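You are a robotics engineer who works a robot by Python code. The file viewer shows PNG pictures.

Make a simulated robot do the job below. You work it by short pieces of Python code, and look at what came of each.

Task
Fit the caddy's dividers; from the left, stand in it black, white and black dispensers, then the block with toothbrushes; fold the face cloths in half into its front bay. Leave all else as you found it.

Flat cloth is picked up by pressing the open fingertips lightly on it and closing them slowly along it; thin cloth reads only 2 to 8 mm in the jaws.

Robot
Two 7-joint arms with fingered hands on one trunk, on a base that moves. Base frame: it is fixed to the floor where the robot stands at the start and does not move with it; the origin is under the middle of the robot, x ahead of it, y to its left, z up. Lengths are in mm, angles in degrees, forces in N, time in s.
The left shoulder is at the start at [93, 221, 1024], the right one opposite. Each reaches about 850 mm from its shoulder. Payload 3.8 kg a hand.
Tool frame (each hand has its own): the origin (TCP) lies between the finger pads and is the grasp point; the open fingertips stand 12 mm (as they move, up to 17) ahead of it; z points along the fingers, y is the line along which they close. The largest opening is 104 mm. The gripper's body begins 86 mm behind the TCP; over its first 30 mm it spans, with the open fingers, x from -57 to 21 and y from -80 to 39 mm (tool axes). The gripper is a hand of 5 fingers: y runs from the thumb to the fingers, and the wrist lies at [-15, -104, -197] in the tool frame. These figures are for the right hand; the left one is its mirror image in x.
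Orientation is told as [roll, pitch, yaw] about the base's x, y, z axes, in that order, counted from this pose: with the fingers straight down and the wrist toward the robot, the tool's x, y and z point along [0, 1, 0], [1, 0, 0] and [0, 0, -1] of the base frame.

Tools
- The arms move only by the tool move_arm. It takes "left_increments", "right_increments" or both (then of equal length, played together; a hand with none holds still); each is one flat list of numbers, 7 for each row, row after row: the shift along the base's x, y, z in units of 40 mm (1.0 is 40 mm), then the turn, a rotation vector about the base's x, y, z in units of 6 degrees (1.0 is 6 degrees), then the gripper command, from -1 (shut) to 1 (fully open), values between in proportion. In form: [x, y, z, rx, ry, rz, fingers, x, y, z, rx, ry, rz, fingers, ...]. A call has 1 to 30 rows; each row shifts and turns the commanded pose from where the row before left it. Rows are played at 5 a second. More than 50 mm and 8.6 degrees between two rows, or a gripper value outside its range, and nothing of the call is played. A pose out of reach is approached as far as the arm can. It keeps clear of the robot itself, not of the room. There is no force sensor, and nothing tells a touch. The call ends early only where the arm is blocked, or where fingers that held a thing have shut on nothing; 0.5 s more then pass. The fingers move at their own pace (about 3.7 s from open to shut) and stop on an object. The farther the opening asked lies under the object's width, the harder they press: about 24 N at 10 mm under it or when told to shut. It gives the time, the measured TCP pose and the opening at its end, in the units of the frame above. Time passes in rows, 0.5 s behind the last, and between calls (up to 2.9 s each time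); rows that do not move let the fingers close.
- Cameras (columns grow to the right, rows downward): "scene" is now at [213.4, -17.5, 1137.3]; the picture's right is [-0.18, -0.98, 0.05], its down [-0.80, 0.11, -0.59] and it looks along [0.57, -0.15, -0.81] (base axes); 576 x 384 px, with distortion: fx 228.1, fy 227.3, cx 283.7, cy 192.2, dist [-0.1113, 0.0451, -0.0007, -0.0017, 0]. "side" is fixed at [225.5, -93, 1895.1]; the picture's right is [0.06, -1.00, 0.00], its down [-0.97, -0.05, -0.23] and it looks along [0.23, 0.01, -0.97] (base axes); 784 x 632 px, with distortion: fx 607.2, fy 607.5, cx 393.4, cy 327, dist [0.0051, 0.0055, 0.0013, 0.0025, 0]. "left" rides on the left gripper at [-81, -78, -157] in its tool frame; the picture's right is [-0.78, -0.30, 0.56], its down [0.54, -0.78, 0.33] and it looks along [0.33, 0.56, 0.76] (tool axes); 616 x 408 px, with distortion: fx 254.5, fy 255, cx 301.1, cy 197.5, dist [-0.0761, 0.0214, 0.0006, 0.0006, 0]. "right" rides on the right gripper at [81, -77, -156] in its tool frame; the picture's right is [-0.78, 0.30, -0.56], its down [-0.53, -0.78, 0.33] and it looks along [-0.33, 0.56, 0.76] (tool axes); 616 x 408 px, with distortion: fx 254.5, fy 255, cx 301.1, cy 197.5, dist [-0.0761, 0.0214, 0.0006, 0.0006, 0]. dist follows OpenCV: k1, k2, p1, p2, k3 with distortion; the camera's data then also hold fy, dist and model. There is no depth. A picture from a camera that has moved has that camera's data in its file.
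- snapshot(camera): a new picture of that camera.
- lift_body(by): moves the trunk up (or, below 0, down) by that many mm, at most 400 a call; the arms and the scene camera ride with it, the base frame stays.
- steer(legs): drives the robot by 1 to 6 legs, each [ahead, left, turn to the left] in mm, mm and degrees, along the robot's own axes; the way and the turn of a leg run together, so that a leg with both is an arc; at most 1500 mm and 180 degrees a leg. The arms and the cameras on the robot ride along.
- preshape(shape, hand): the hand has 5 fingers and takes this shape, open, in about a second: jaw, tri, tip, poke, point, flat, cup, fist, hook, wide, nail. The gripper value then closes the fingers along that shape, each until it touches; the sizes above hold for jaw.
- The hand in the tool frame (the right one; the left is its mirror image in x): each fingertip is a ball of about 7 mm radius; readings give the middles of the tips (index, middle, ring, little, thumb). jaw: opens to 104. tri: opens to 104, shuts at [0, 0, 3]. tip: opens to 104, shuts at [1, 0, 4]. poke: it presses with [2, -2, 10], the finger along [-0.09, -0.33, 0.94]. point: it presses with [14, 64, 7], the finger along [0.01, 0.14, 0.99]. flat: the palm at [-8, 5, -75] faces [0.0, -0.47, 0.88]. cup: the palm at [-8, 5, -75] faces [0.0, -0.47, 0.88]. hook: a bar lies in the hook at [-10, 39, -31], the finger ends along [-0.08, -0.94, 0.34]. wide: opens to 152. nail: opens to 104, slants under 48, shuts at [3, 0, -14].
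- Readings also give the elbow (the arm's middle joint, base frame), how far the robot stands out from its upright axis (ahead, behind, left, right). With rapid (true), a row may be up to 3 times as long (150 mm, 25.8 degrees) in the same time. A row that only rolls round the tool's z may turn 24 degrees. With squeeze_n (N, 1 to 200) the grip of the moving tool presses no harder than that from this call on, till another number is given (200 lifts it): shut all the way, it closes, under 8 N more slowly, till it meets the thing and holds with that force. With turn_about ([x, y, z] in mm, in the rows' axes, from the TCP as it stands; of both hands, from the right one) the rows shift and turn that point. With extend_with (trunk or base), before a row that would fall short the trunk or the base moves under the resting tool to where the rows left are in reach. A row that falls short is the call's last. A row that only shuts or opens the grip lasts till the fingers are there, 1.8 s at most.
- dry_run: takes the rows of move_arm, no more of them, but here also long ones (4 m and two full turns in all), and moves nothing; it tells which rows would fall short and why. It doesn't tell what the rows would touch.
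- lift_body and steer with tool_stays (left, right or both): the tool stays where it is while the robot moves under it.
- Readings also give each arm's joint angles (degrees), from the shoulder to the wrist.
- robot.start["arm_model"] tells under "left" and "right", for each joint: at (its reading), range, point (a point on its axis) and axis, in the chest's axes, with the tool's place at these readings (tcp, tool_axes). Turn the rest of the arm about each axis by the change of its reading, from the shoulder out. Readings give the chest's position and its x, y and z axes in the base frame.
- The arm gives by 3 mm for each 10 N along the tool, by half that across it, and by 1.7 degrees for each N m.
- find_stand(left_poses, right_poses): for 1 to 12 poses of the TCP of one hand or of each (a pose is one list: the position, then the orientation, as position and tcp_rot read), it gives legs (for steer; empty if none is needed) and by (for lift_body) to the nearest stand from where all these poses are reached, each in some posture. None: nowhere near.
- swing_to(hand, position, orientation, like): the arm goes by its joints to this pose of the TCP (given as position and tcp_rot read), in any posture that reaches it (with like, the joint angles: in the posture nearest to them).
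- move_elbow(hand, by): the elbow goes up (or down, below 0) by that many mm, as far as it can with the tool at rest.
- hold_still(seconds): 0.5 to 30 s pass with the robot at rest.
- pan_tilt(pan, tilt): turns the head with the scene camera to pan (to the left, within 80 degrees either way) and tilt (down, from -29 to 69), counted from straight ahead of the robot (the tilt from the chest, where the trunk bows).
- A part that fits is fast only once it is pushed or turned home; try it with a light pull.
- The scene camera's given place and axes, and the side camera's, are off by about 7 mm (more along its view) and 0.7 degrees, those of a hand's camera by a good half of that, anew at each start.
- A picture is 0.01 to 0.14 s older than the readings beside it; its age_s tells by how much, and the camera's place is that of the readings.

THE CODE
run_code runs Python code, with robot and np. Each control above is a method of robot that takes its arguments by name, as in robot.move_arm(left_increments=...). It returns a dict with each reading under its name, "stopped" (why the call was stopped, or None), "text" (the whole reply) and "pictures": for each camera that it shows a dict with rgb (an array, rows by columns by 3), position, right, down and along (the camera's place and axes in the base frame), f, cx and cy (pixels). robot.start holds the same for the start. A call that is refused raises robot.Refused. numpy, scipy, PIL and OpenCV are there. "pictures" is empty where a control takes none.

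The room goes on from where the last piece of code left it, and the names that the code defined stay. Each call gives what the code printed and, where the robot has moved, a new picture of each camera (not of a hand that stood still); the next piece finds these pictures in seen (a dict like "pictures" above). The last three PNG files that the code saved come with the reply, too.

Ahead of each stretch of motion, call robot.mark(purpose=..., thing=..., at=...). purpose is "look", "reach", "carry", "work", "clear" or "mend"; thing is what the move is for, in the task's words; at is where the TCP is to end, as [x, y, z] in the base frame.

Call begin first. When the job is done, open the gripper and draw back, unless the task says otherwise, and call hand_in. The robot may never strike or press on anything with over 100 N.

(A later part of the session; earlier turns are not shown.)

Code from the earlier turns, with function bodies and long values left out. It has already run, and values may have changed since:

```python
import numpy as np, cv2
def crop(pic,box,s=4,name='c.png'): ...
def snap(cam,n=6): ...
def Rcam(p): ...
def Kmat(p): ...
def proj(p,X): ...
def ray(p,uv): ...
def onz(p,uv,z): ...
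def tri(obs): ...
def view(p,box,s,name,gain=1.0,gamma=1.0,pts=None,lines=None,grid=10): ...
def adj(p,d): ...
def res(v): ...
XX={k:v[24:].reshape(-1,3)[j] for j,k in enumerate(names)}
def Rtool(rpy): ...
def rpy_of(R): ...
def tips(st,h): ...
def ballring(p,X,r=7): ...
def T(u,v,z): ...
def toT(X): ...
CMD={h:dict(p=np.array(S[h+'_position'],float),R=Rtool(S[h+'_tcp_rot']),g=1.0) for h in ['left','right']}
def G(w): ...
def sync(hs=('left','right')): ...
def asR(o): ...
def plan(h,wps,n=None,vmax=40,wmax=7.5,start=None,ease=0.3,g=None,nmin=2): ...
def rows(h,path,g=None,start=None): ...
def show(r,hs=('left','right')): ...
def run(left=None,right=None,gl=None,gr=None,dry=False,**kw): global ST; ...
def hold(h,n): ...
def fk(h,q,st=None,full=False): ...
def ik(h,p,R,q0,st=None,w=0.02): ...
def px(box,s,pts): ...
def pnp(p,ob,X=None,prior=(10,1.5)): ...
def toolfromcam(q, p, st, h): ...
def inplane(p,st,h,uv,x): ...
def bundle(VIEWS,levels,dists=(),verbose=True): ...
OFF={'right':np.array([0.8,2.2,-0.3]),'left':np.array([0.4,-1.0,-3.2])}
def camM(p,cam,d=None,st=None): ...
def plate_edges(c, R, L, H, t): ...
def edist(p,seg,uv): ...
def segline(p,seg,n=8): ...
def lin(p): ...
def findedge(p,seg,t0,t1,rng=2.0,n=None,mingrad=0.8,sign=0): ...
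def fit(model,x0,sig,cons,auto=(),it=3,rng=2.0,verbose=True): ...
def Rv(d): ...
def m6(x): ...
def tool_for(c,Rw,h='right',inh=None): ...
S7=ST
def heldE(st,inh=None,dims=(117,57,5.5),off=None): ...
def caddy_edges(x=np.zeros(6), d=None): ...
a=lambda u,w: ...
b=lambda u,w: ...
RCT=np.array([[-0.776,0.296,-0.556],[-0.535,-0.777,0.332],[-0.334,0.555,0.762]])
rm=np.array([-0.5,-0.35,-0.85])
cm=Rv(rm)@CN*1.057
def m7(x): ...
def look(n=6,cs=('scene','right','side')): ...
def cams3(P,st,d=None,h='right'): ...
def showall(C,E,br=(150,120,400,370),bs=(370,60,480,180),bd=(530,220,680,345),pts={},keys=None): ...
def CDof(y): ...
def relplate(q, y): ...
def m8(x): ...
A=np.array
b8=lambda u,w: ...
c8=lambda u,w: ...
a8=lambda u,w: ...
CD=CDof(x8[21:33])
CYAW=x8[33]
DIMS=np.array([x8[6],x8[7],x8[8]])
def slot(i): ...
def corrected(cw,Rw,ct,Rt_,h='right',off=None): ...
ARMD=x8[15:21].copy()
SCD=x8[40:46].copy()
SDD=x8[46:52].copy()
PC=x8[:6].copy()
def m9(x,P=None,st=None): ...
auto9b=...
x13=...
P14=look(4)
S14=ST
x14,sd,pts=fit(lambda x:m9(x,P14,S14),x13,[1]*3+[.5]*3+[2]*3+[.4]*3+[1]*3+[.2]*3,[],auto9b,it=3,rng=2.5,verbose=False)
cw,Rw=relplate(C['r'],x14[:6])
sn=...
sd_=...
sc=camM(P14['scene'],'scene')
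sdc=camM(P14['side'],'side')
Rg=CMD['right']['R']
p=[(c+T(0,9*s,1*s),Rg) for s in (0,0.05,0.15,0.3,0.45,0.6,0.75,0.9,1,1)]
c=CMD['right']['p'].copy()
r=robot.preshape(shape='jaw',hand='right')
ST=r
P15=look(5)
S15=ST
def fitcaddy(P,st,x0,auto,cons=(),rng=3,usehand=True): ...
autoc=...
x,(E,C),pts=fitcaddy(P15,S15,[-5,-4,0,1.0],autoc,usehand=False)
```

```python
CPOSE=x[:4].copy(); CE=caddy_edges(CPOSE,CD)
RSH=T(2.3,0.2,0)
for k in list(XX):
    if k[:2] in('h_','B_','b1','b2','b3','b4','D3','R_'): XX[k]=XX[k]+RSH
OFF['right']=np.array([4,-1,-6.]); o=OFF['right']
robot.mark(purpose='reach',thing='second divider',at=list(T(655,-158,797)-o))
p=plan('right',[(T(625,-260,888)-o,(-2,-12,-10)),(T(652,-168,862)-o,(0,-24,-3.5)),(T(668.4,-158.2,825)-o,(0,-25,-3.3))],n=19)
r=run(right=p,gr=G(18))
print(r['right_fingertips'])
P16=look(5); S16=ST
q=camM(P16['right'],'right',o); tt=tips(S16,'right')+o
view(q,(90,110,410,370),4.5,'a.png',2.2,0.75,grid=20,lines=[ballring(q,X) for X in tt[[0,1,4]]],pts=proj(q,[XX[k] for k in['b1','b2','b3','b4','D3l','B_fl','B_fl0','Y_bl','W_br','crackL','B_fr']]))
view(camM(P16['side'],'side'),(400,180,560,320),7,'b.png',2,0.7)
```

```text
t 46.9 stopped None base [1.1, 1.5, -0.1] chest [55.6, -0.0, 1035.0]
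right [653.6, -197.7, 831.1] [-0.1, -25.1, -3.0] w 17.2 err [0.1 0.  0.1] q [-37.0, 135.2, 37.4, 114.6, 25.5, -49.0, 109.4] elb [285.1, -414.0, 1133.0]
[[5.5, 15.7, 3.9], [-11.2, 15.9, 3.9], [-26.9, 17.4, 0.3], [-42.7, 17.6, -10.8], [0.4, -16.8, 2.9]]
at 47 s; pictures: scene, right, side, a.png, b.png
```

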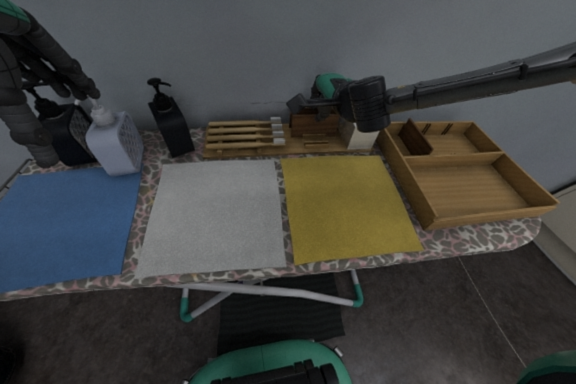

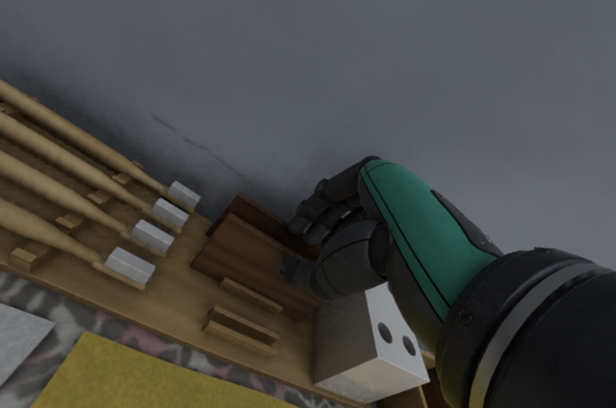

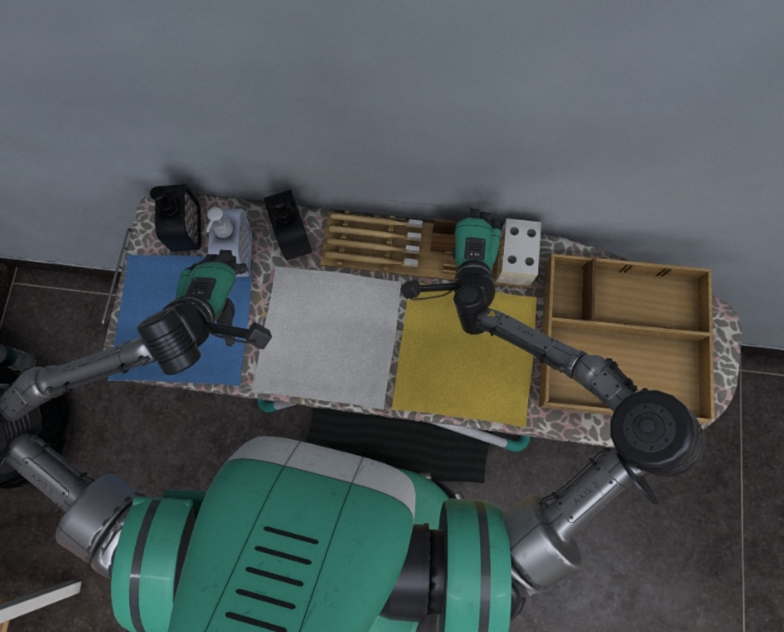

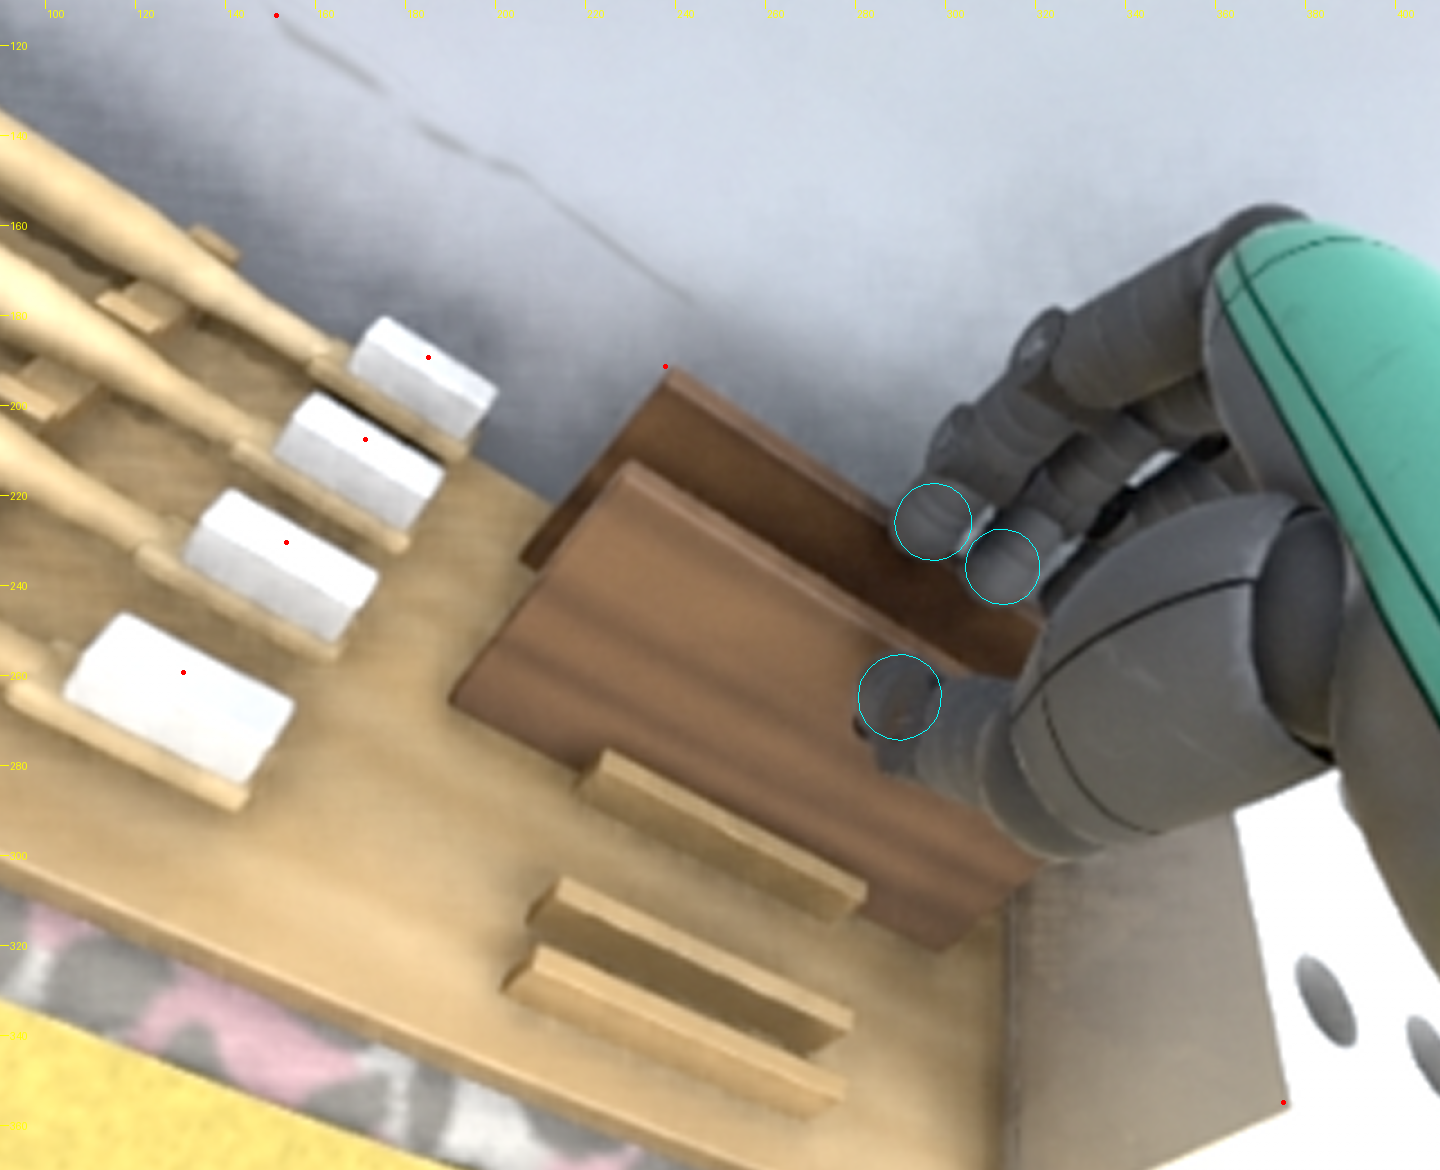

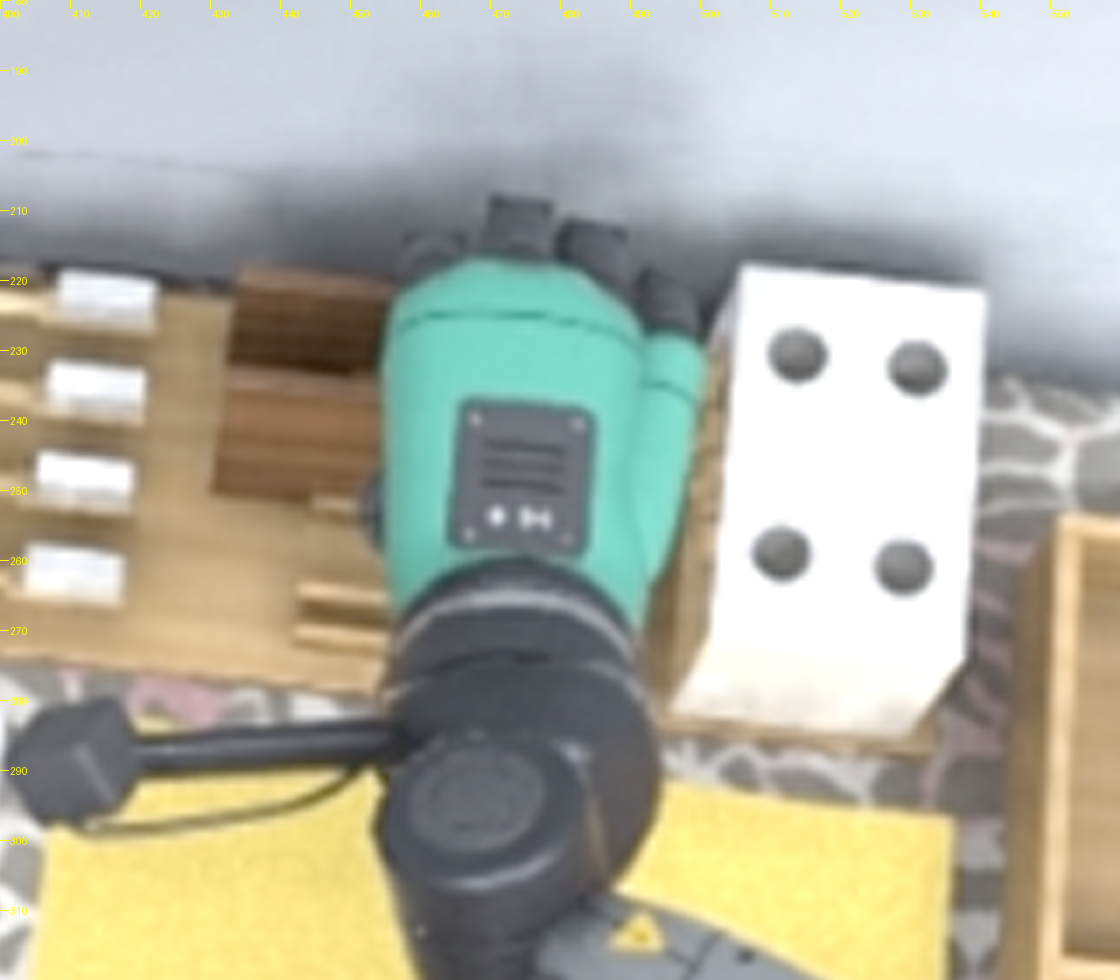

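```python
r=run(right=plan('right',[(T(667.5,-158.2,805)-o,None)],n=4))
if abs(r['right_position'][2]-CMD['right']['p'][2])<2.5:
    r=run(right=plan('right',[(T(659,-158.2,802)-o,(0,-23,-3.3)),(T(653,-158.2,797)-o,(0,-18,-3.3))],n=5))
print(r['right_fingertips'])
P17=look(4); S17=ST
q=camM(P17['right'],'right',o); tt=tips(S17,'right')+o; print(toT(tt))
view(q,(150,130,390,340),5,'a.png',2.2,0.75,grid=20,lines=[ballring(q,X) for X in tt[[0,1,4]]],pts=proj(q,[XX[k] for k in['b1','b2','b3','b4','D3l','B_fl']]))
```

```text
t 48.0 stopped None base [1.1, 1.5, -0.1] chest [55.7, -0.0, 1035.0]
right [652.9, -198.1, 810.6] [-0.1, -25.0, -3.0] w 17.2 err [ 0.3 -0.4 -0.4] q [-40.4, 135.4, 37.6, 113.9, 21.9, -49.7, 111.9] elb [292.0, -412.9, 1123.0]
t 49.3 stopped None base [1.1, 1.5, -0.1] chest [55.3, 0.1, 1035.7]
right [639.2, -197.3, 802.8] [0.2, -18.1, -3.5] w 17.2 err [ 1.1 -0.5 -0.2] q [-39.5, 134.9, 38.6, 113.5, 33.2, -47.3, 103.8] elb [289.2, -415.0, 1126.1]
[[5.5, 15.7, 3.9], [-11.2, 15.9, 3.9], [-26.9, 17.4, 0.3], [-42.7, 17.6, -10.8], [0.4, -16.8, 2.9]]
[[ 670.2 -153.2  798. ]
 [ 670.4 -169.9  798. ]
 [ 670.8 -185.6  801.8]
 [ 667.5 -201.4  812.4]
 [ 639.  -158.3  788.8]]
at 49 s; pictures: scene, right, side, a.png
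```

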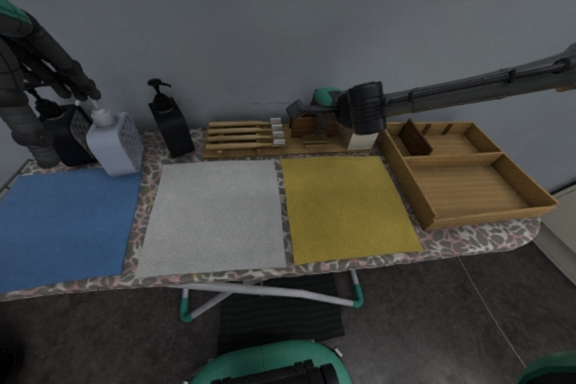

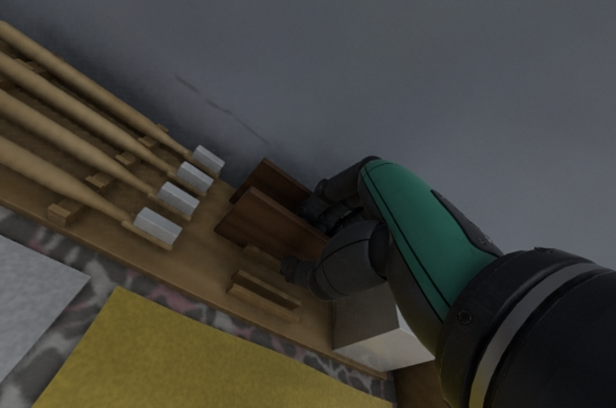

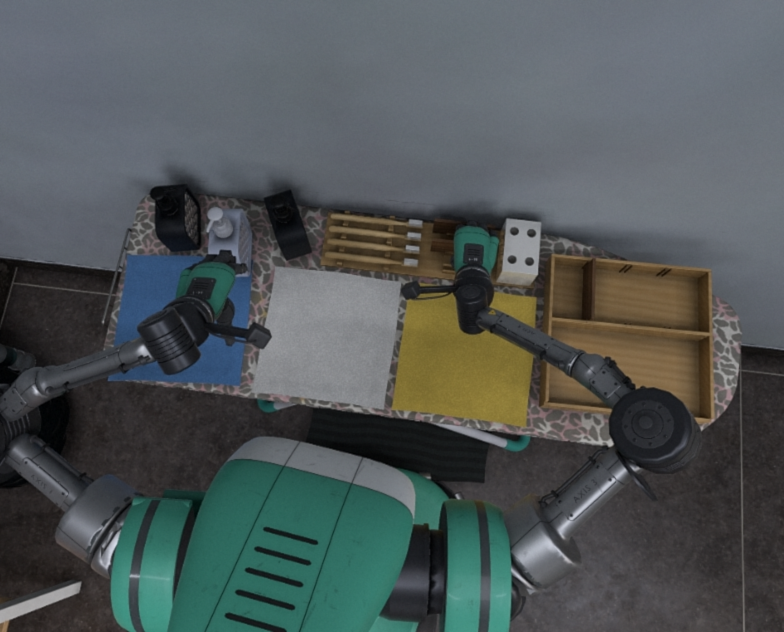

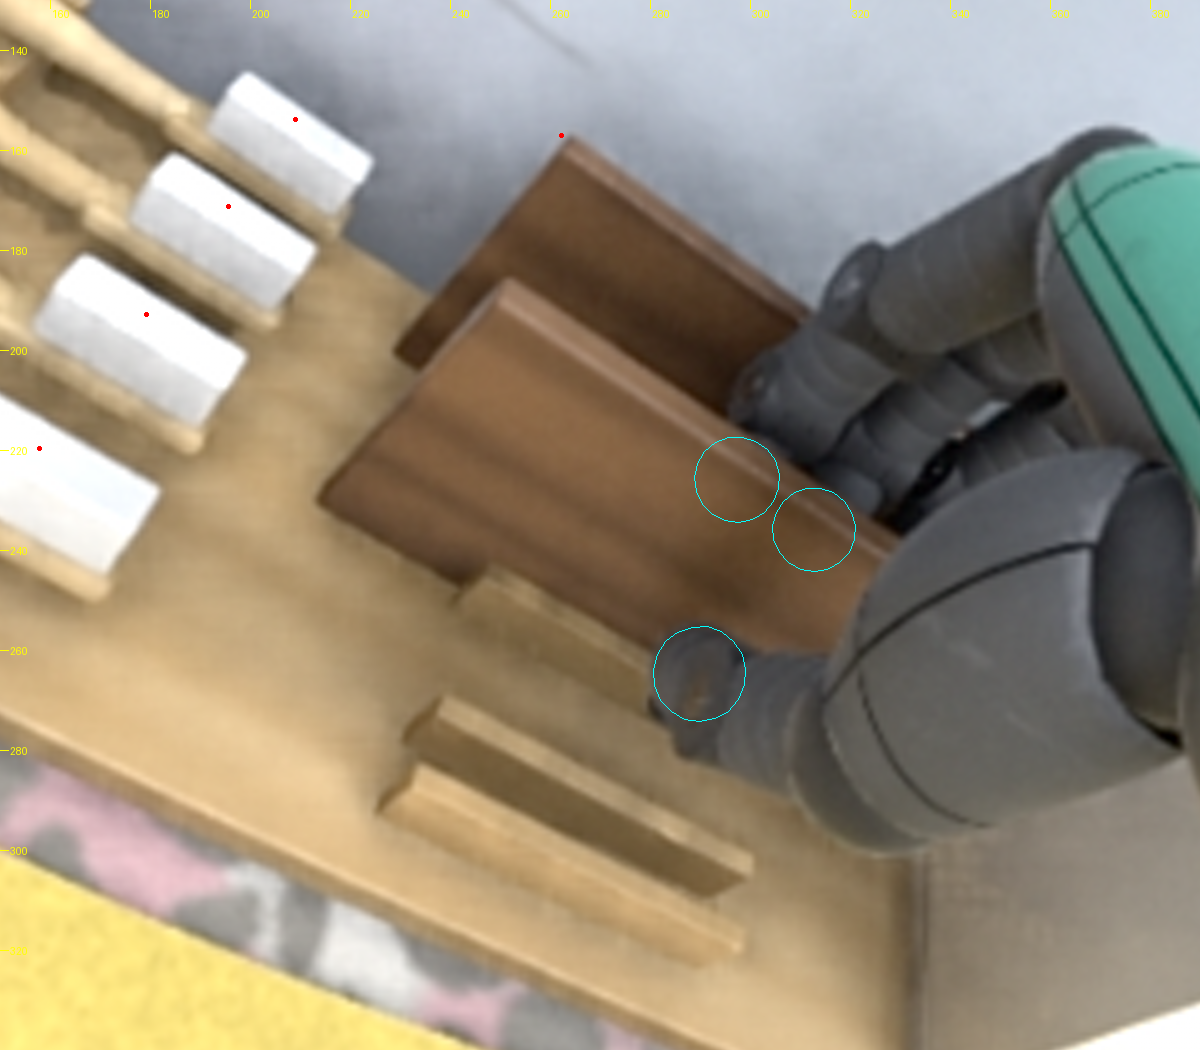

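```python
Rg=CMD['right']['R']
r=run(right=[(T(655.5,-158.2,797)-o,Rg),(T(658,-158.2,797)-o,Rg),(T(658,-158.2,797)-o,Rg)],gr=-1,squeeze_n=12)
print(r['right_fingertips'])
robot.mark(purpose='carry',thing='second divider',at=list(T(605,-480,800)))
r=run(right=plan('right',[(T(655,-158.2,822)-o,None),(T(640,-170,885)-o,(0,-8,-6))],n=9))
print(r['right_fingertips'])
P18=look(5); S18=ST
q=camM(P18['right'],'right',o); tt=tips(S18,'right')+o; sc=camM(P18['scene'],'scene')
view(q,(170,150,380,340),6,'a.png',2.2,0.75,grid=20,lines=[ballring(q,X) for X in tt[[0,1,4]]])
view(sc,(280,50,380,140),10,'b.png',2.2,0.7)
```

```text
t 50.4 stopped None base [1.1, 1.5, -0.1] chest [55.1, 0.0, 1035.7]
right [643.0, -197.4, 802.9] [0.2, -18.0, -3.3] w 0.7 err [-0.1 -0.3 -0.1] q [-39.8, 135.5, 38.7, 112.5, 33.6, -46.6, 103.4] elb [291.1, -412.9, 1126.0]
[[5.2, 5.7, 3.8], [-10.5, 5.9, 4.3], [-27.6, 7.2, 0.0], [-42.4, 7.7, -11.8], [0.5, -10.8, 3.1]]
t 52.5 stopped None base [1.1, 1.5, -0.1] chest [55.2, -0.1, 1035.7]
right [624.9, -208.1, 891.3] [0.2, -8.2, -6.2] w 0.3 err [ 0.5 -0.3  0.3] q [-23.9, 135.4, 38.7, 110.7, 70.1, -48.3, 78.2] elb [255.1, -413.0, 1176.0]
[[7.3, 7.6, 3.4], [-10.5, 5.9, 4.3], [-26.4, 4.7, -0.7], [-42.0, 6.8, -12.7], [0.9, -9.0, 2.7]]
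at 53 s; pictures: scene, right, side, a.png, b.png
```

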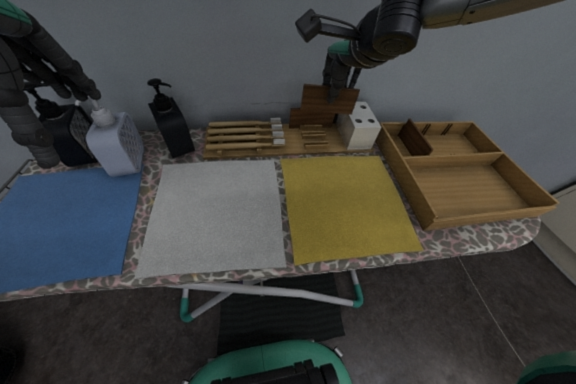

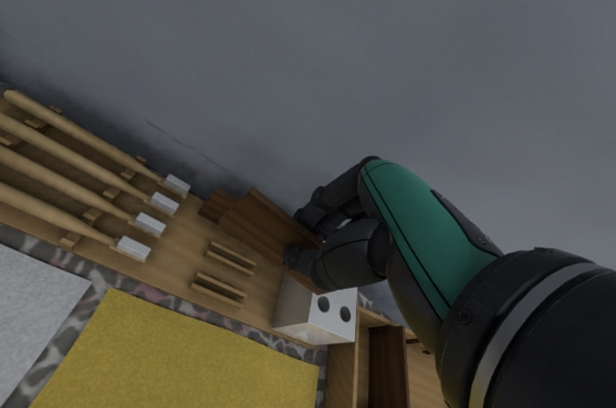

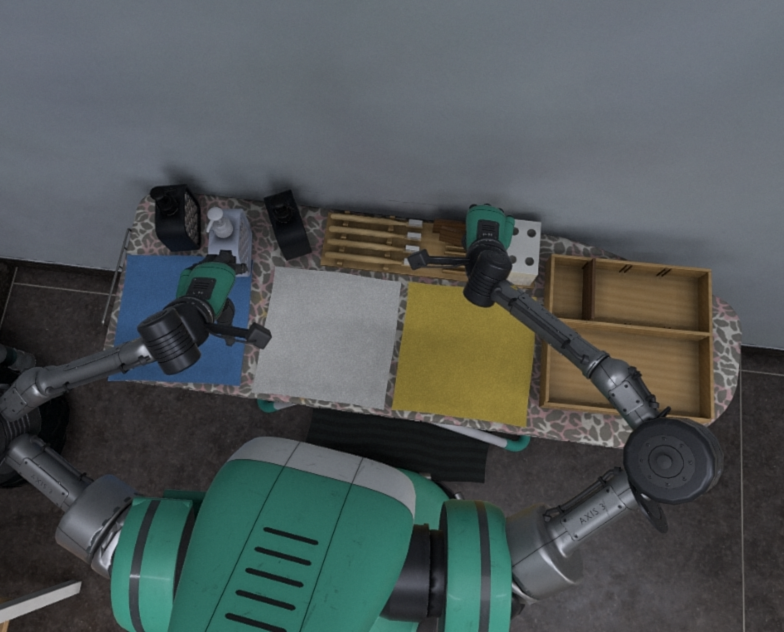

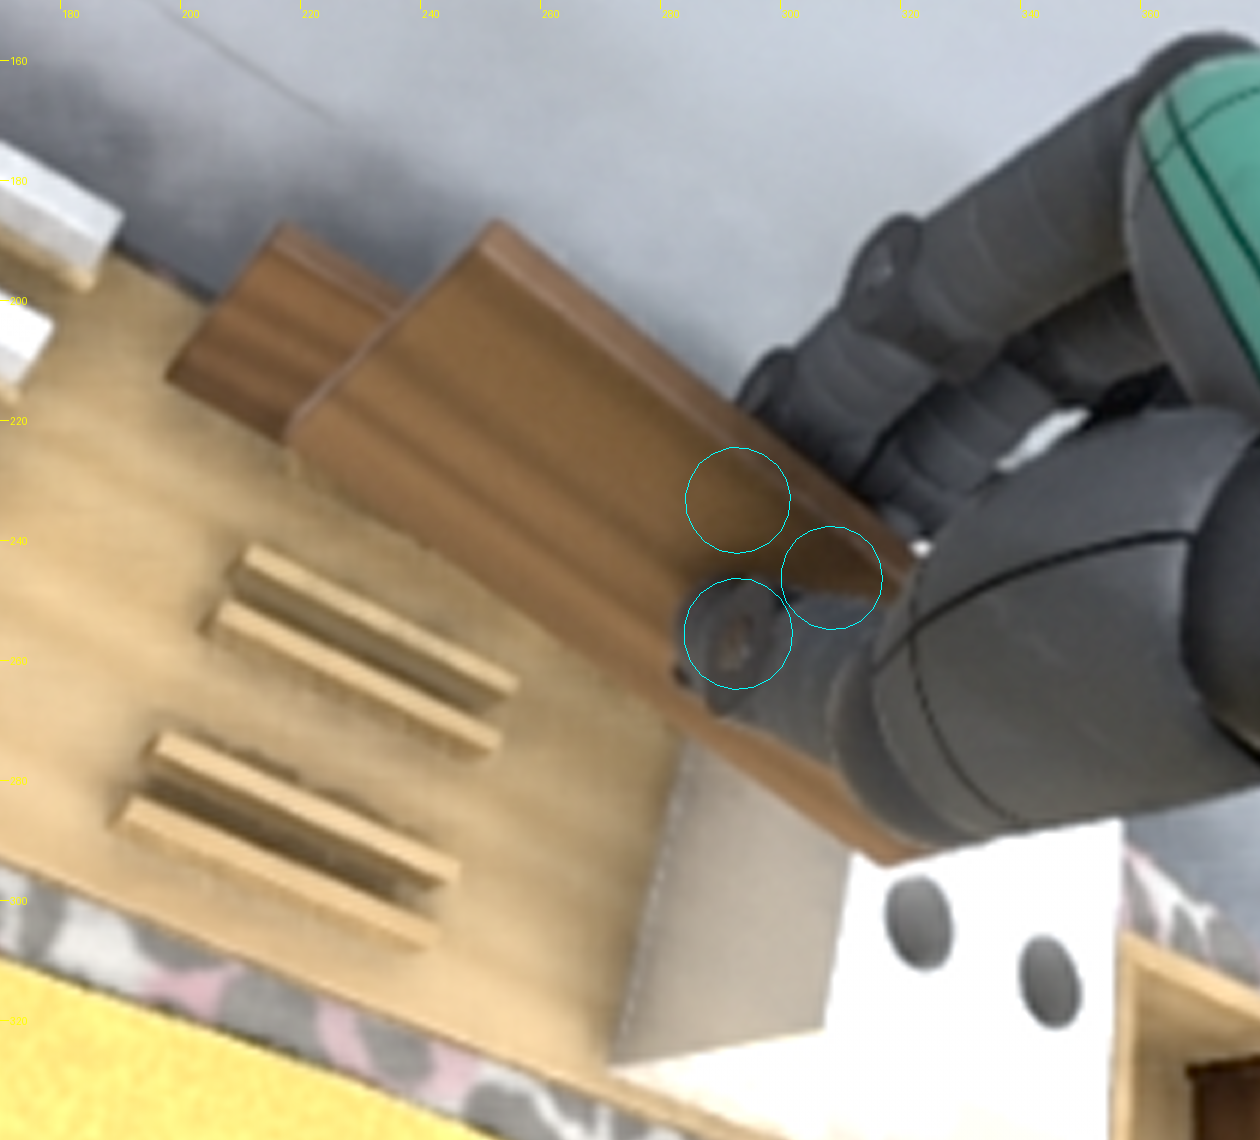

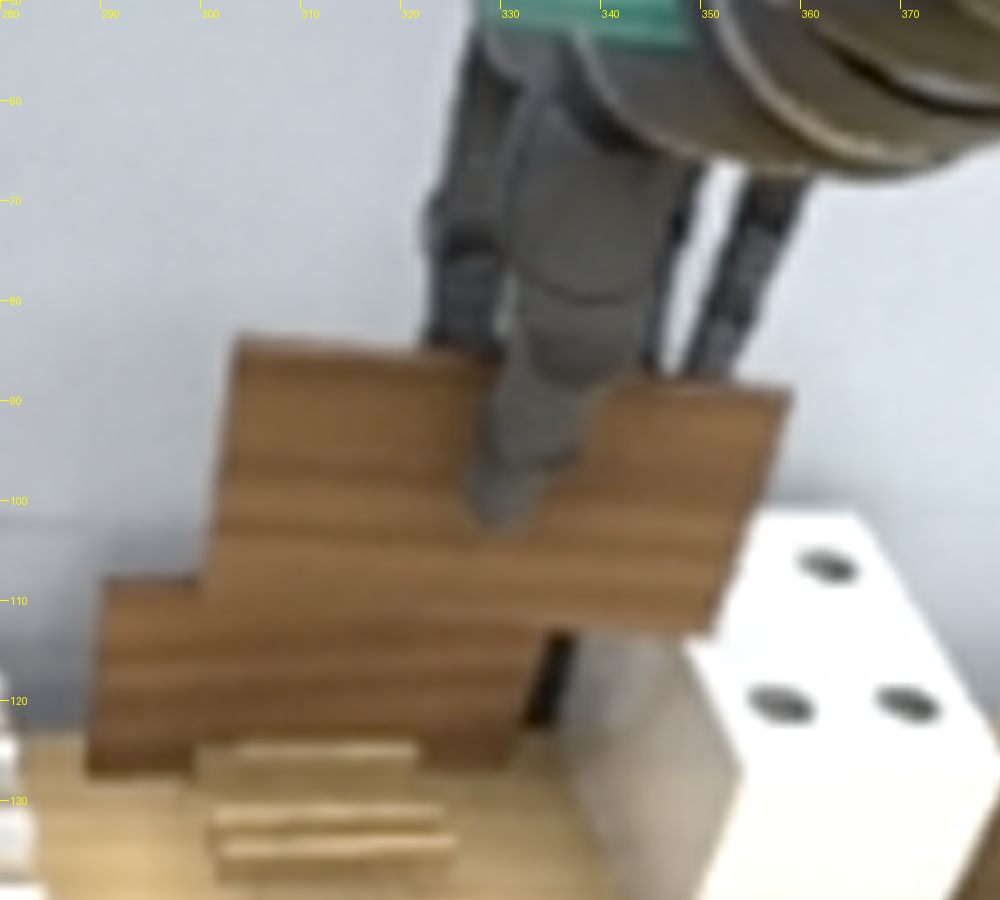

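```python
DIMS=np.abs(DIMS)
def plate_in_tool(P,st,x0,cons,auto,sig=None,d=None):
    d=np.r_[OFF['right'],0,0,0] if d is None else d
    q=camM(P['right'],'right',d,st); Rt,t=toolof(q)
    def m(x):
        E=plate_edges(t+x[6:9]+Rt@x[:3],Rt@Rv(x[3:6]),*DIMS); qq=dict(q); qq['position']=q['position']+x[6:9]
        return E,dict(r=qq,s=camM(P['scene'],'scene'),d=camM(P['side'],'side'))
    x,sd,pts=fit(m,np.r_[x0,0,0,0],sig or [10]*3+[15]*3+[2.5]*3,cons,auto,it=3,rng=1.6)
    print(x.round(2).tolist(),sd.round(2).tolist()); return x,m(x),pts
CM=cm.copy(); RM=Rv(rm)@np.linalg.svd(RCT.T)[0]@np.linalg.svd(RCT.T)[2]   # camera axes in the tool frame
def toolof(q):
    Rt=Rcam(q).T@RM.T; return Rt,q['position']-Rt@CM
Rt,t=toolof(camM(P18['right'],'right',o)); print(t-o-S18['right_position'],rpy_of(Rt))
a=lambda u,w:A((170+u/6,150+w/6)); b=lambda u,w:A((280+u/10,50+w/10))
cons=[('r',('top_b',0),a(500,218)),('r',('top_f',0),a(484,250)),('r',('bot_f',0),a(286,440)),('r',('bot_f',1),a(887,866)),('r','top_b',a(915,556)),('s',('top_b',0),b(236,335)),('s',('top_b',1),b(794,389)),('s',('bot_f',1),b(713,637))]
auto=[('r','top_b',0.03,0.4),('r','near_b',0.05,0.35),('r','near_b',0.6,0.9),('r','bot_f',0.1,0.45),('r','bot_f',0.65,0.95),('s','top_b',0.03,0.3),('s','top_b',0.9,0.98),('s','far_f',0.1,0.9),('s','near_f',0.1,0.8)]
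x18,(E,C),pts=plate_in_tool(P18,S18,[0,0,20,0,0,5],cons,auto)
INH=dict(c=x18[:3].copy(),R=Rv(x18[3:6]))
view(C['r'],(200,170,350,310),8,'a.png',2.2,0.75,grid=20,lines=[segline(C['r'],e) for e in E.values()],pts=pts['r'])
OFF['right']=np.array([6,-3.5,-5.5])
RsA=Rtool([0,0,86.5+CPOSE[3]]); RsB=Rtool([0,0,-93.5+CPOSE[3]])
for i in (2,3):
    for Rs in (RsA,RsB):
        w=tool_for(slot(i)+[0,0,782],Rs); print(i,w[0],rpy_of(w[1]),ik('right',w[0],w[1],A(S7['right_joint angles']) if Rs is RsA else A([-32,137,15,79,94,-69,115.])))
```

```text
[ 0.7 -0.5 -0.6] [ 0.1 -8.2 -6.1]
r/top_b n14 -0.01±0.08; r/near_b n3 -0.13±0.46; r/near_b n3 0.44±0.50; r/bot_f n9 -0.13±0.42; r/bot_f n8 0.07±0.26; s/top_b n3 0.08±0.05; s/top_b n2 -0.08±0.05; s/far_f n5 0.00±0.09; s/near_f n4 0.06±0.13
[0.26, -2.2, 11.46, 7.86, 0.24, 5.41, 0.24, 1.74, 0.56] [0.44, 1.09, 2.09, 0.65, 0.42, 0.34, 1.58, 0.79, 1.55]
2 [ 568.5 -512.2  799.2] [-0.6 -7.8 93. ] (array([ -63. ,  127.7,   46.4,   28.6,  161. ,  -97.7, -122.8]), np.float64(22.837572094783233))
2 [ 568.3 -513.4  799.2] [ -0.6  -7.8 -87. ] (array([-28.4, 139.7,  10.6,  88.6,  84.9, -68.8, 121. ]), np.float64(0.004815835294352532))
3 [ 565.3 -585.   799.2] [-0.6 -7.8 93. ] (array([ -63. ,  125.7,   43. ,   22.8,  161. ,  -96.9, -129.2]), np.float64(49.82843057652042))
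3 [ 565.1 -586.3  799.2] [ -0.6  -7.8 -87. ] (array([-29.1, 134.6,   7.4,  80.5,  83.6, -63.9, 112.3]), np.float64(0.0034023966717694975))
at 53 s; pictures: a.png
```

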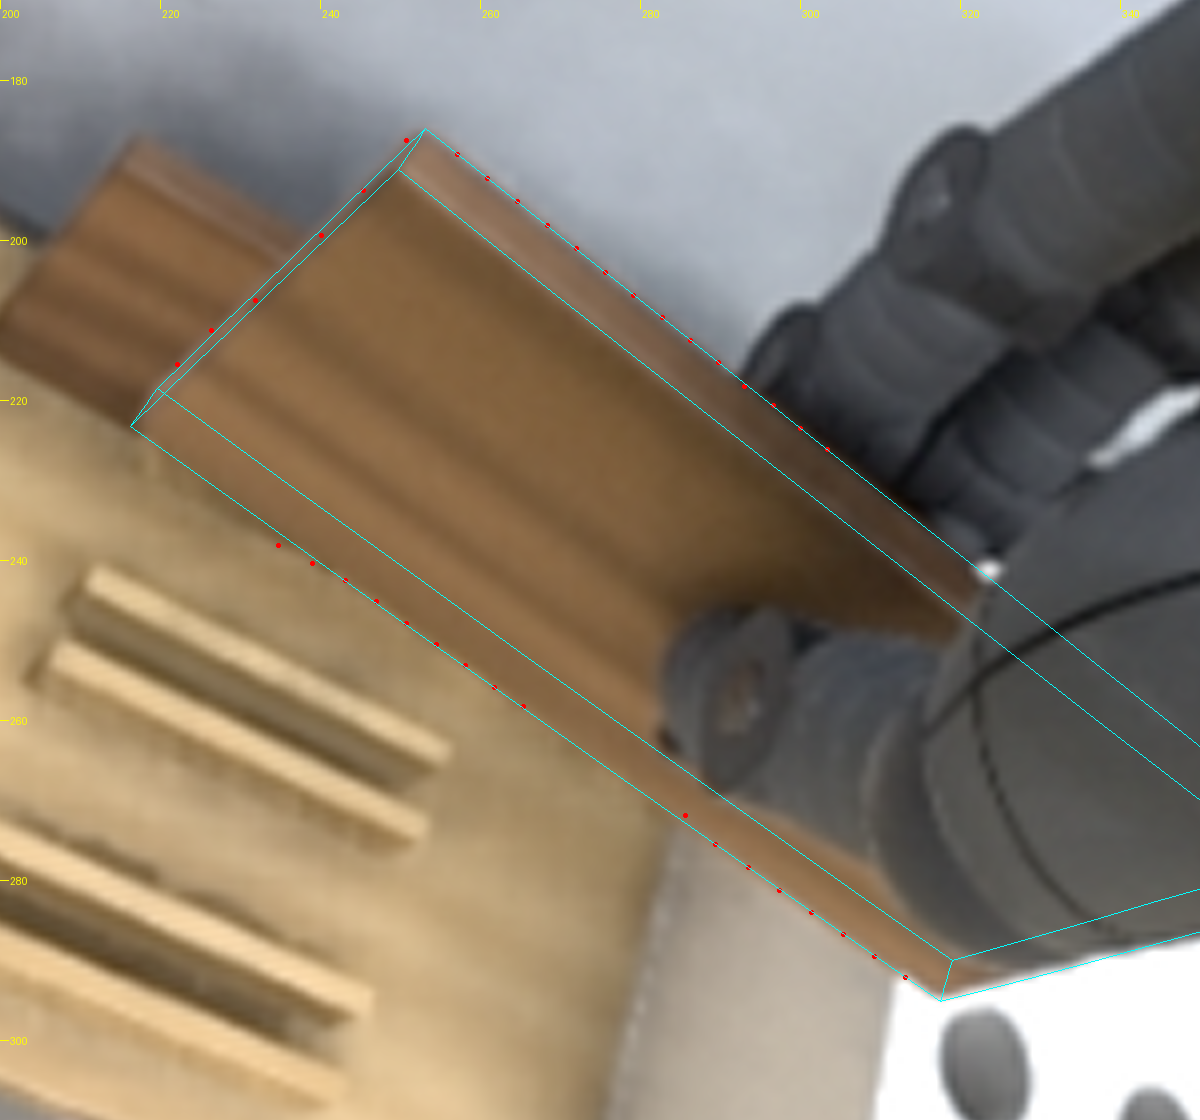

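```python
w1=tool_for(T(612,-330,872),Rtool([0,0,-45])); w2=tool_for(slot(3)+T(0,35,858),Rtool([0,0,-88])); w3=tool_for(slot(3)+[0,0,CD['zt']+12+29.5],RsB)
p=plan('right',[w1,w2,w3],vmax=38,wmax=7); print(len(p))
r=run(right=p); print(r['right_fingertips'])
P19=look(6); S19=ST
C=cams3(P19,S19); Rt,t=toolof(C['r']); E=plate_edges(t+Rt@INH['c'],Rt@INH['R'],*DIMS); E.update(CE)
showall(C,E,br=(150,130,410,380),bs=(385,60,505,180),bd=(560,220,720,350),keys=['near_b','far_f','bot_f','top_b','ribB3','ribM3','ribM2','ribB2','back_in','mid_b'])
```

```text
18
t 56.5 stopped None base [1.1, 1.5, -0.1] chest [55.4, 0.0, 1035.3]
right [565.6, -587.0, 851.9] [-0.4, -8.1, -87.2] w 0.3 err [ 0.5 -0.7 -0.3] q [-26.7, 123.1, 23.4, 81.1, 72.3, -78.5, 105.1] elb [230.1, -459.0, 1128.0]
[[7.3, 7.6, 3.4], [-10.5, 5.9, 4.3], [-26.4, 4.7, -0.7], [-42.0, 6.8, -12.7], [0.9, -9.0, 2.7]]
at 57 s; pictures: scene, right, side, a.png, b.png, c.png
```

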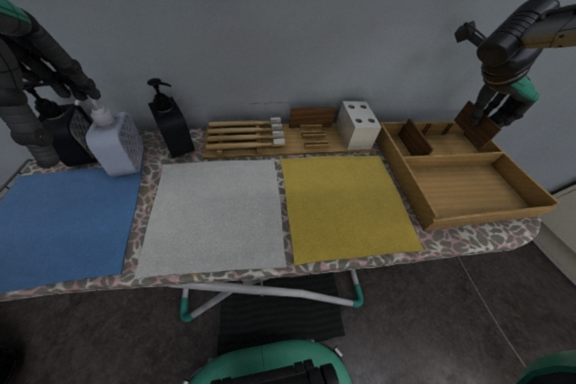

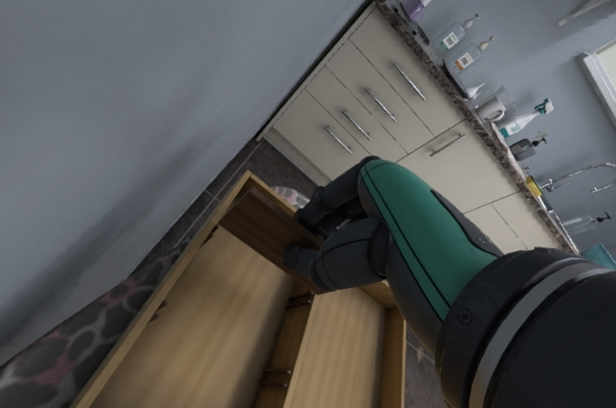

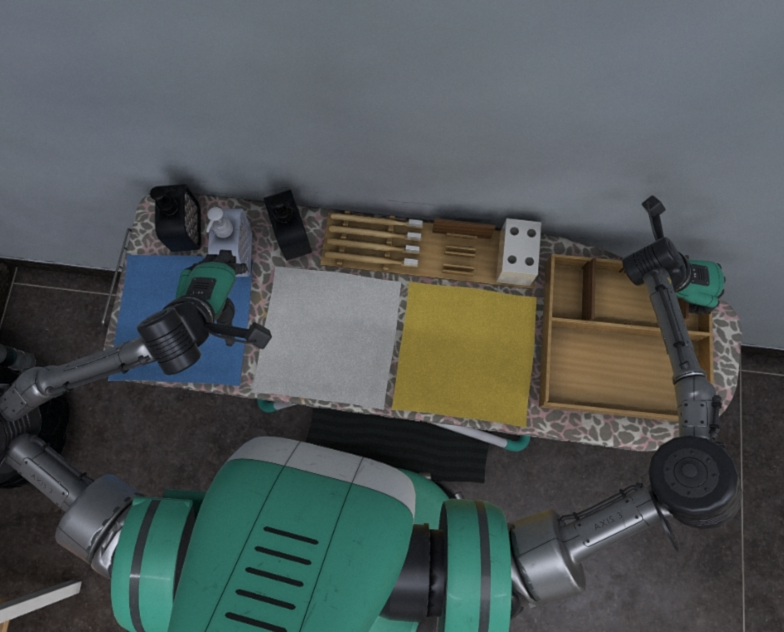

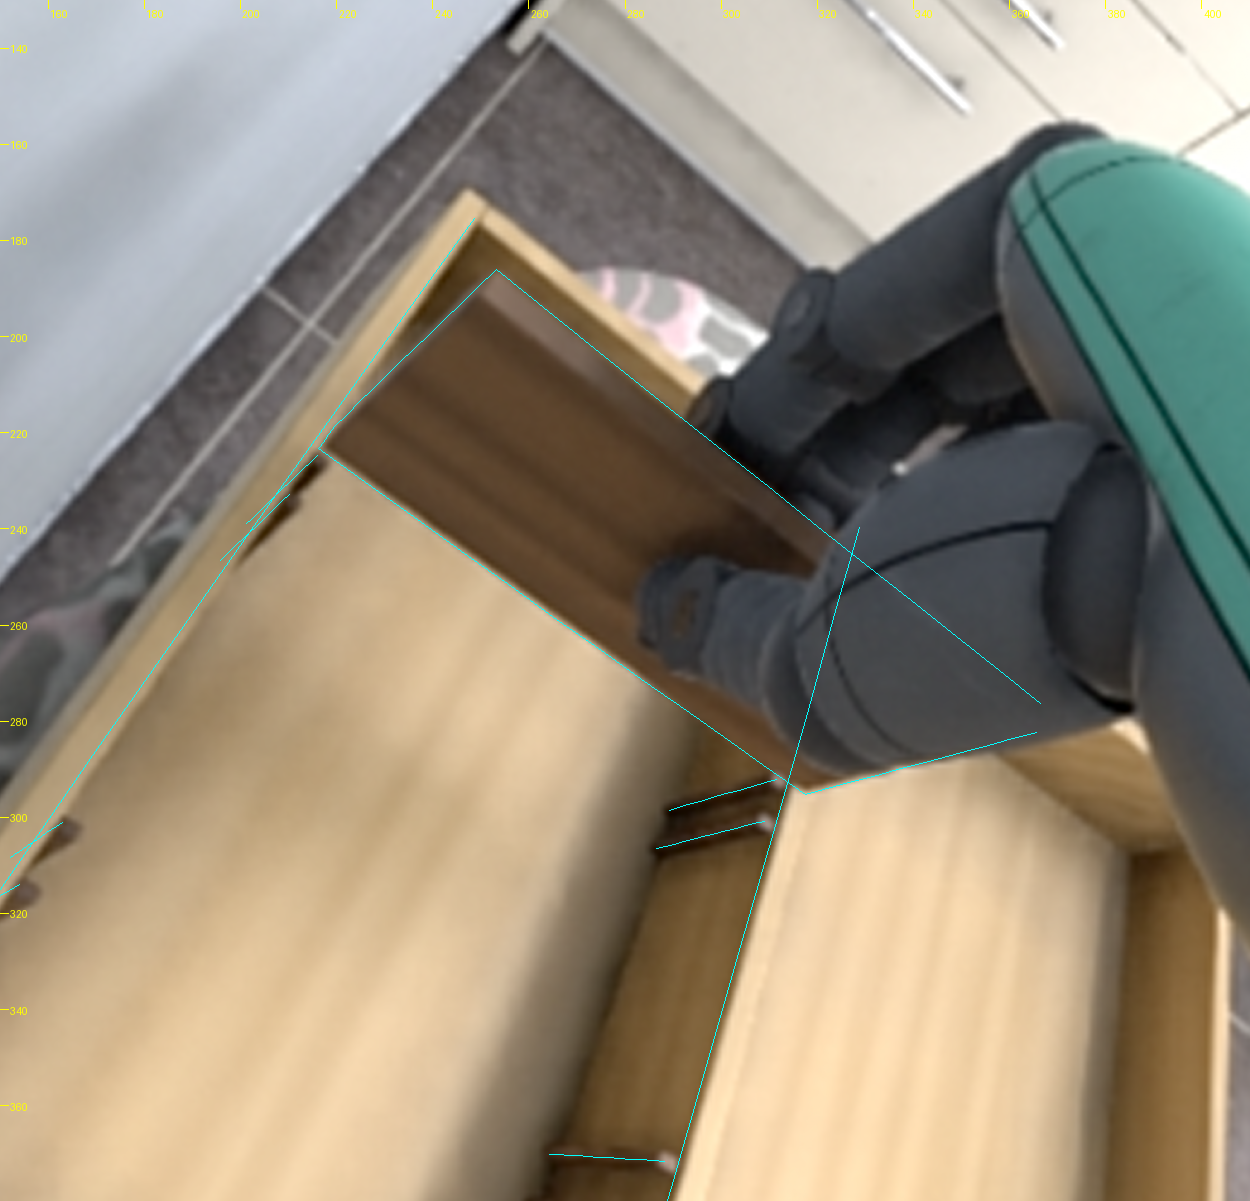

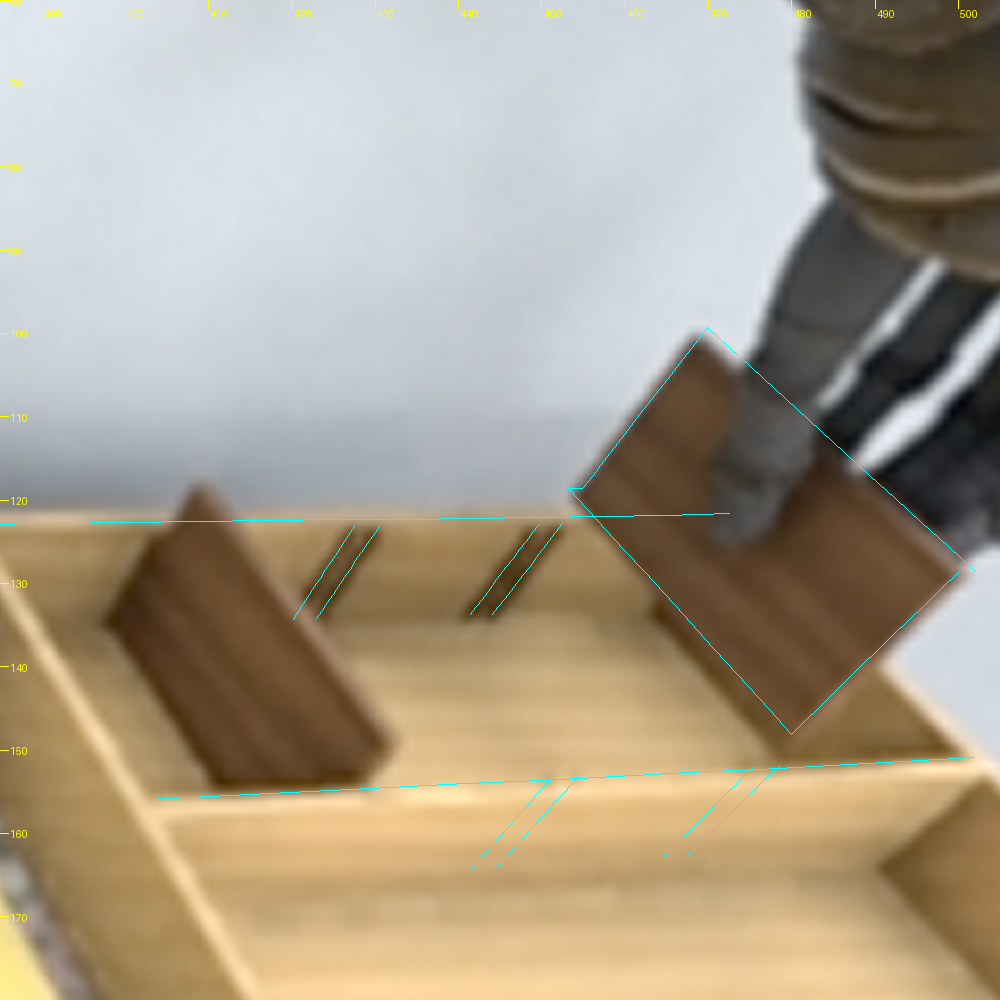

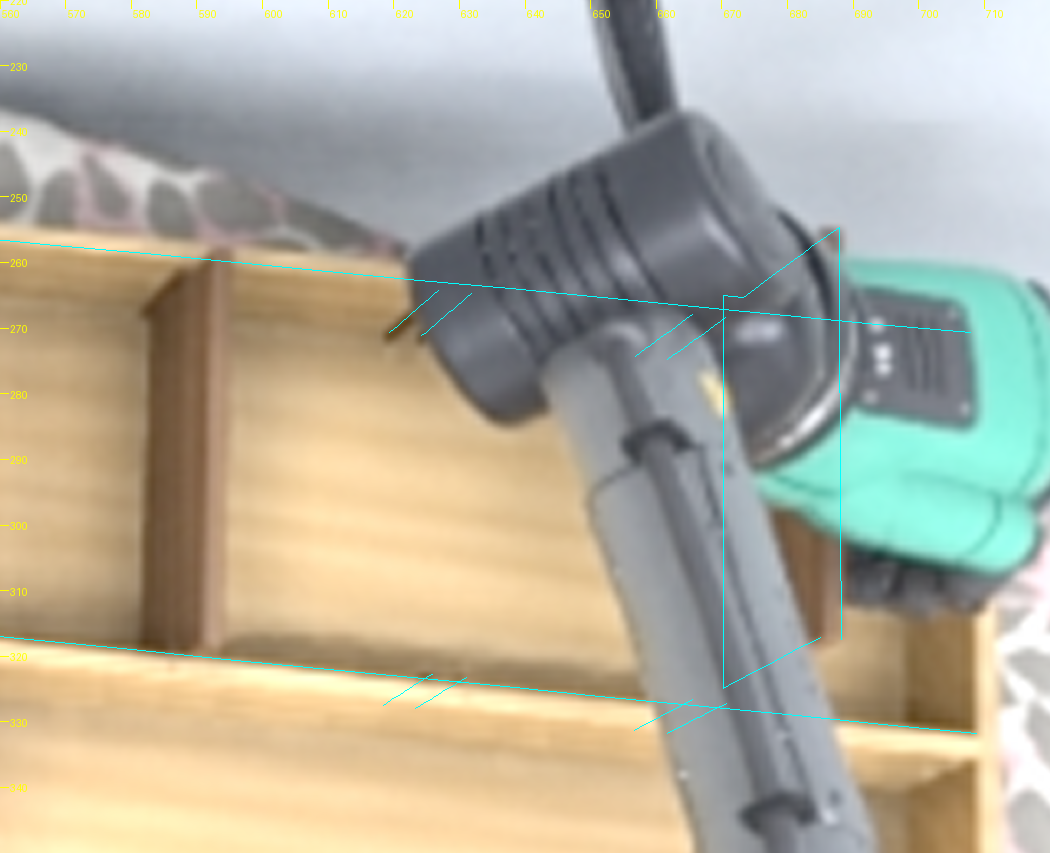

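```python
view(P19['right'],(140,205,240,330),10,'a.png',2.0,0.75,grid=5)
view(P19['right'],(255,275,335,400),10,'b.png',2.0,0.75,grid=5)
```

```text
at 57 s; pictures: a.png, b.png
```

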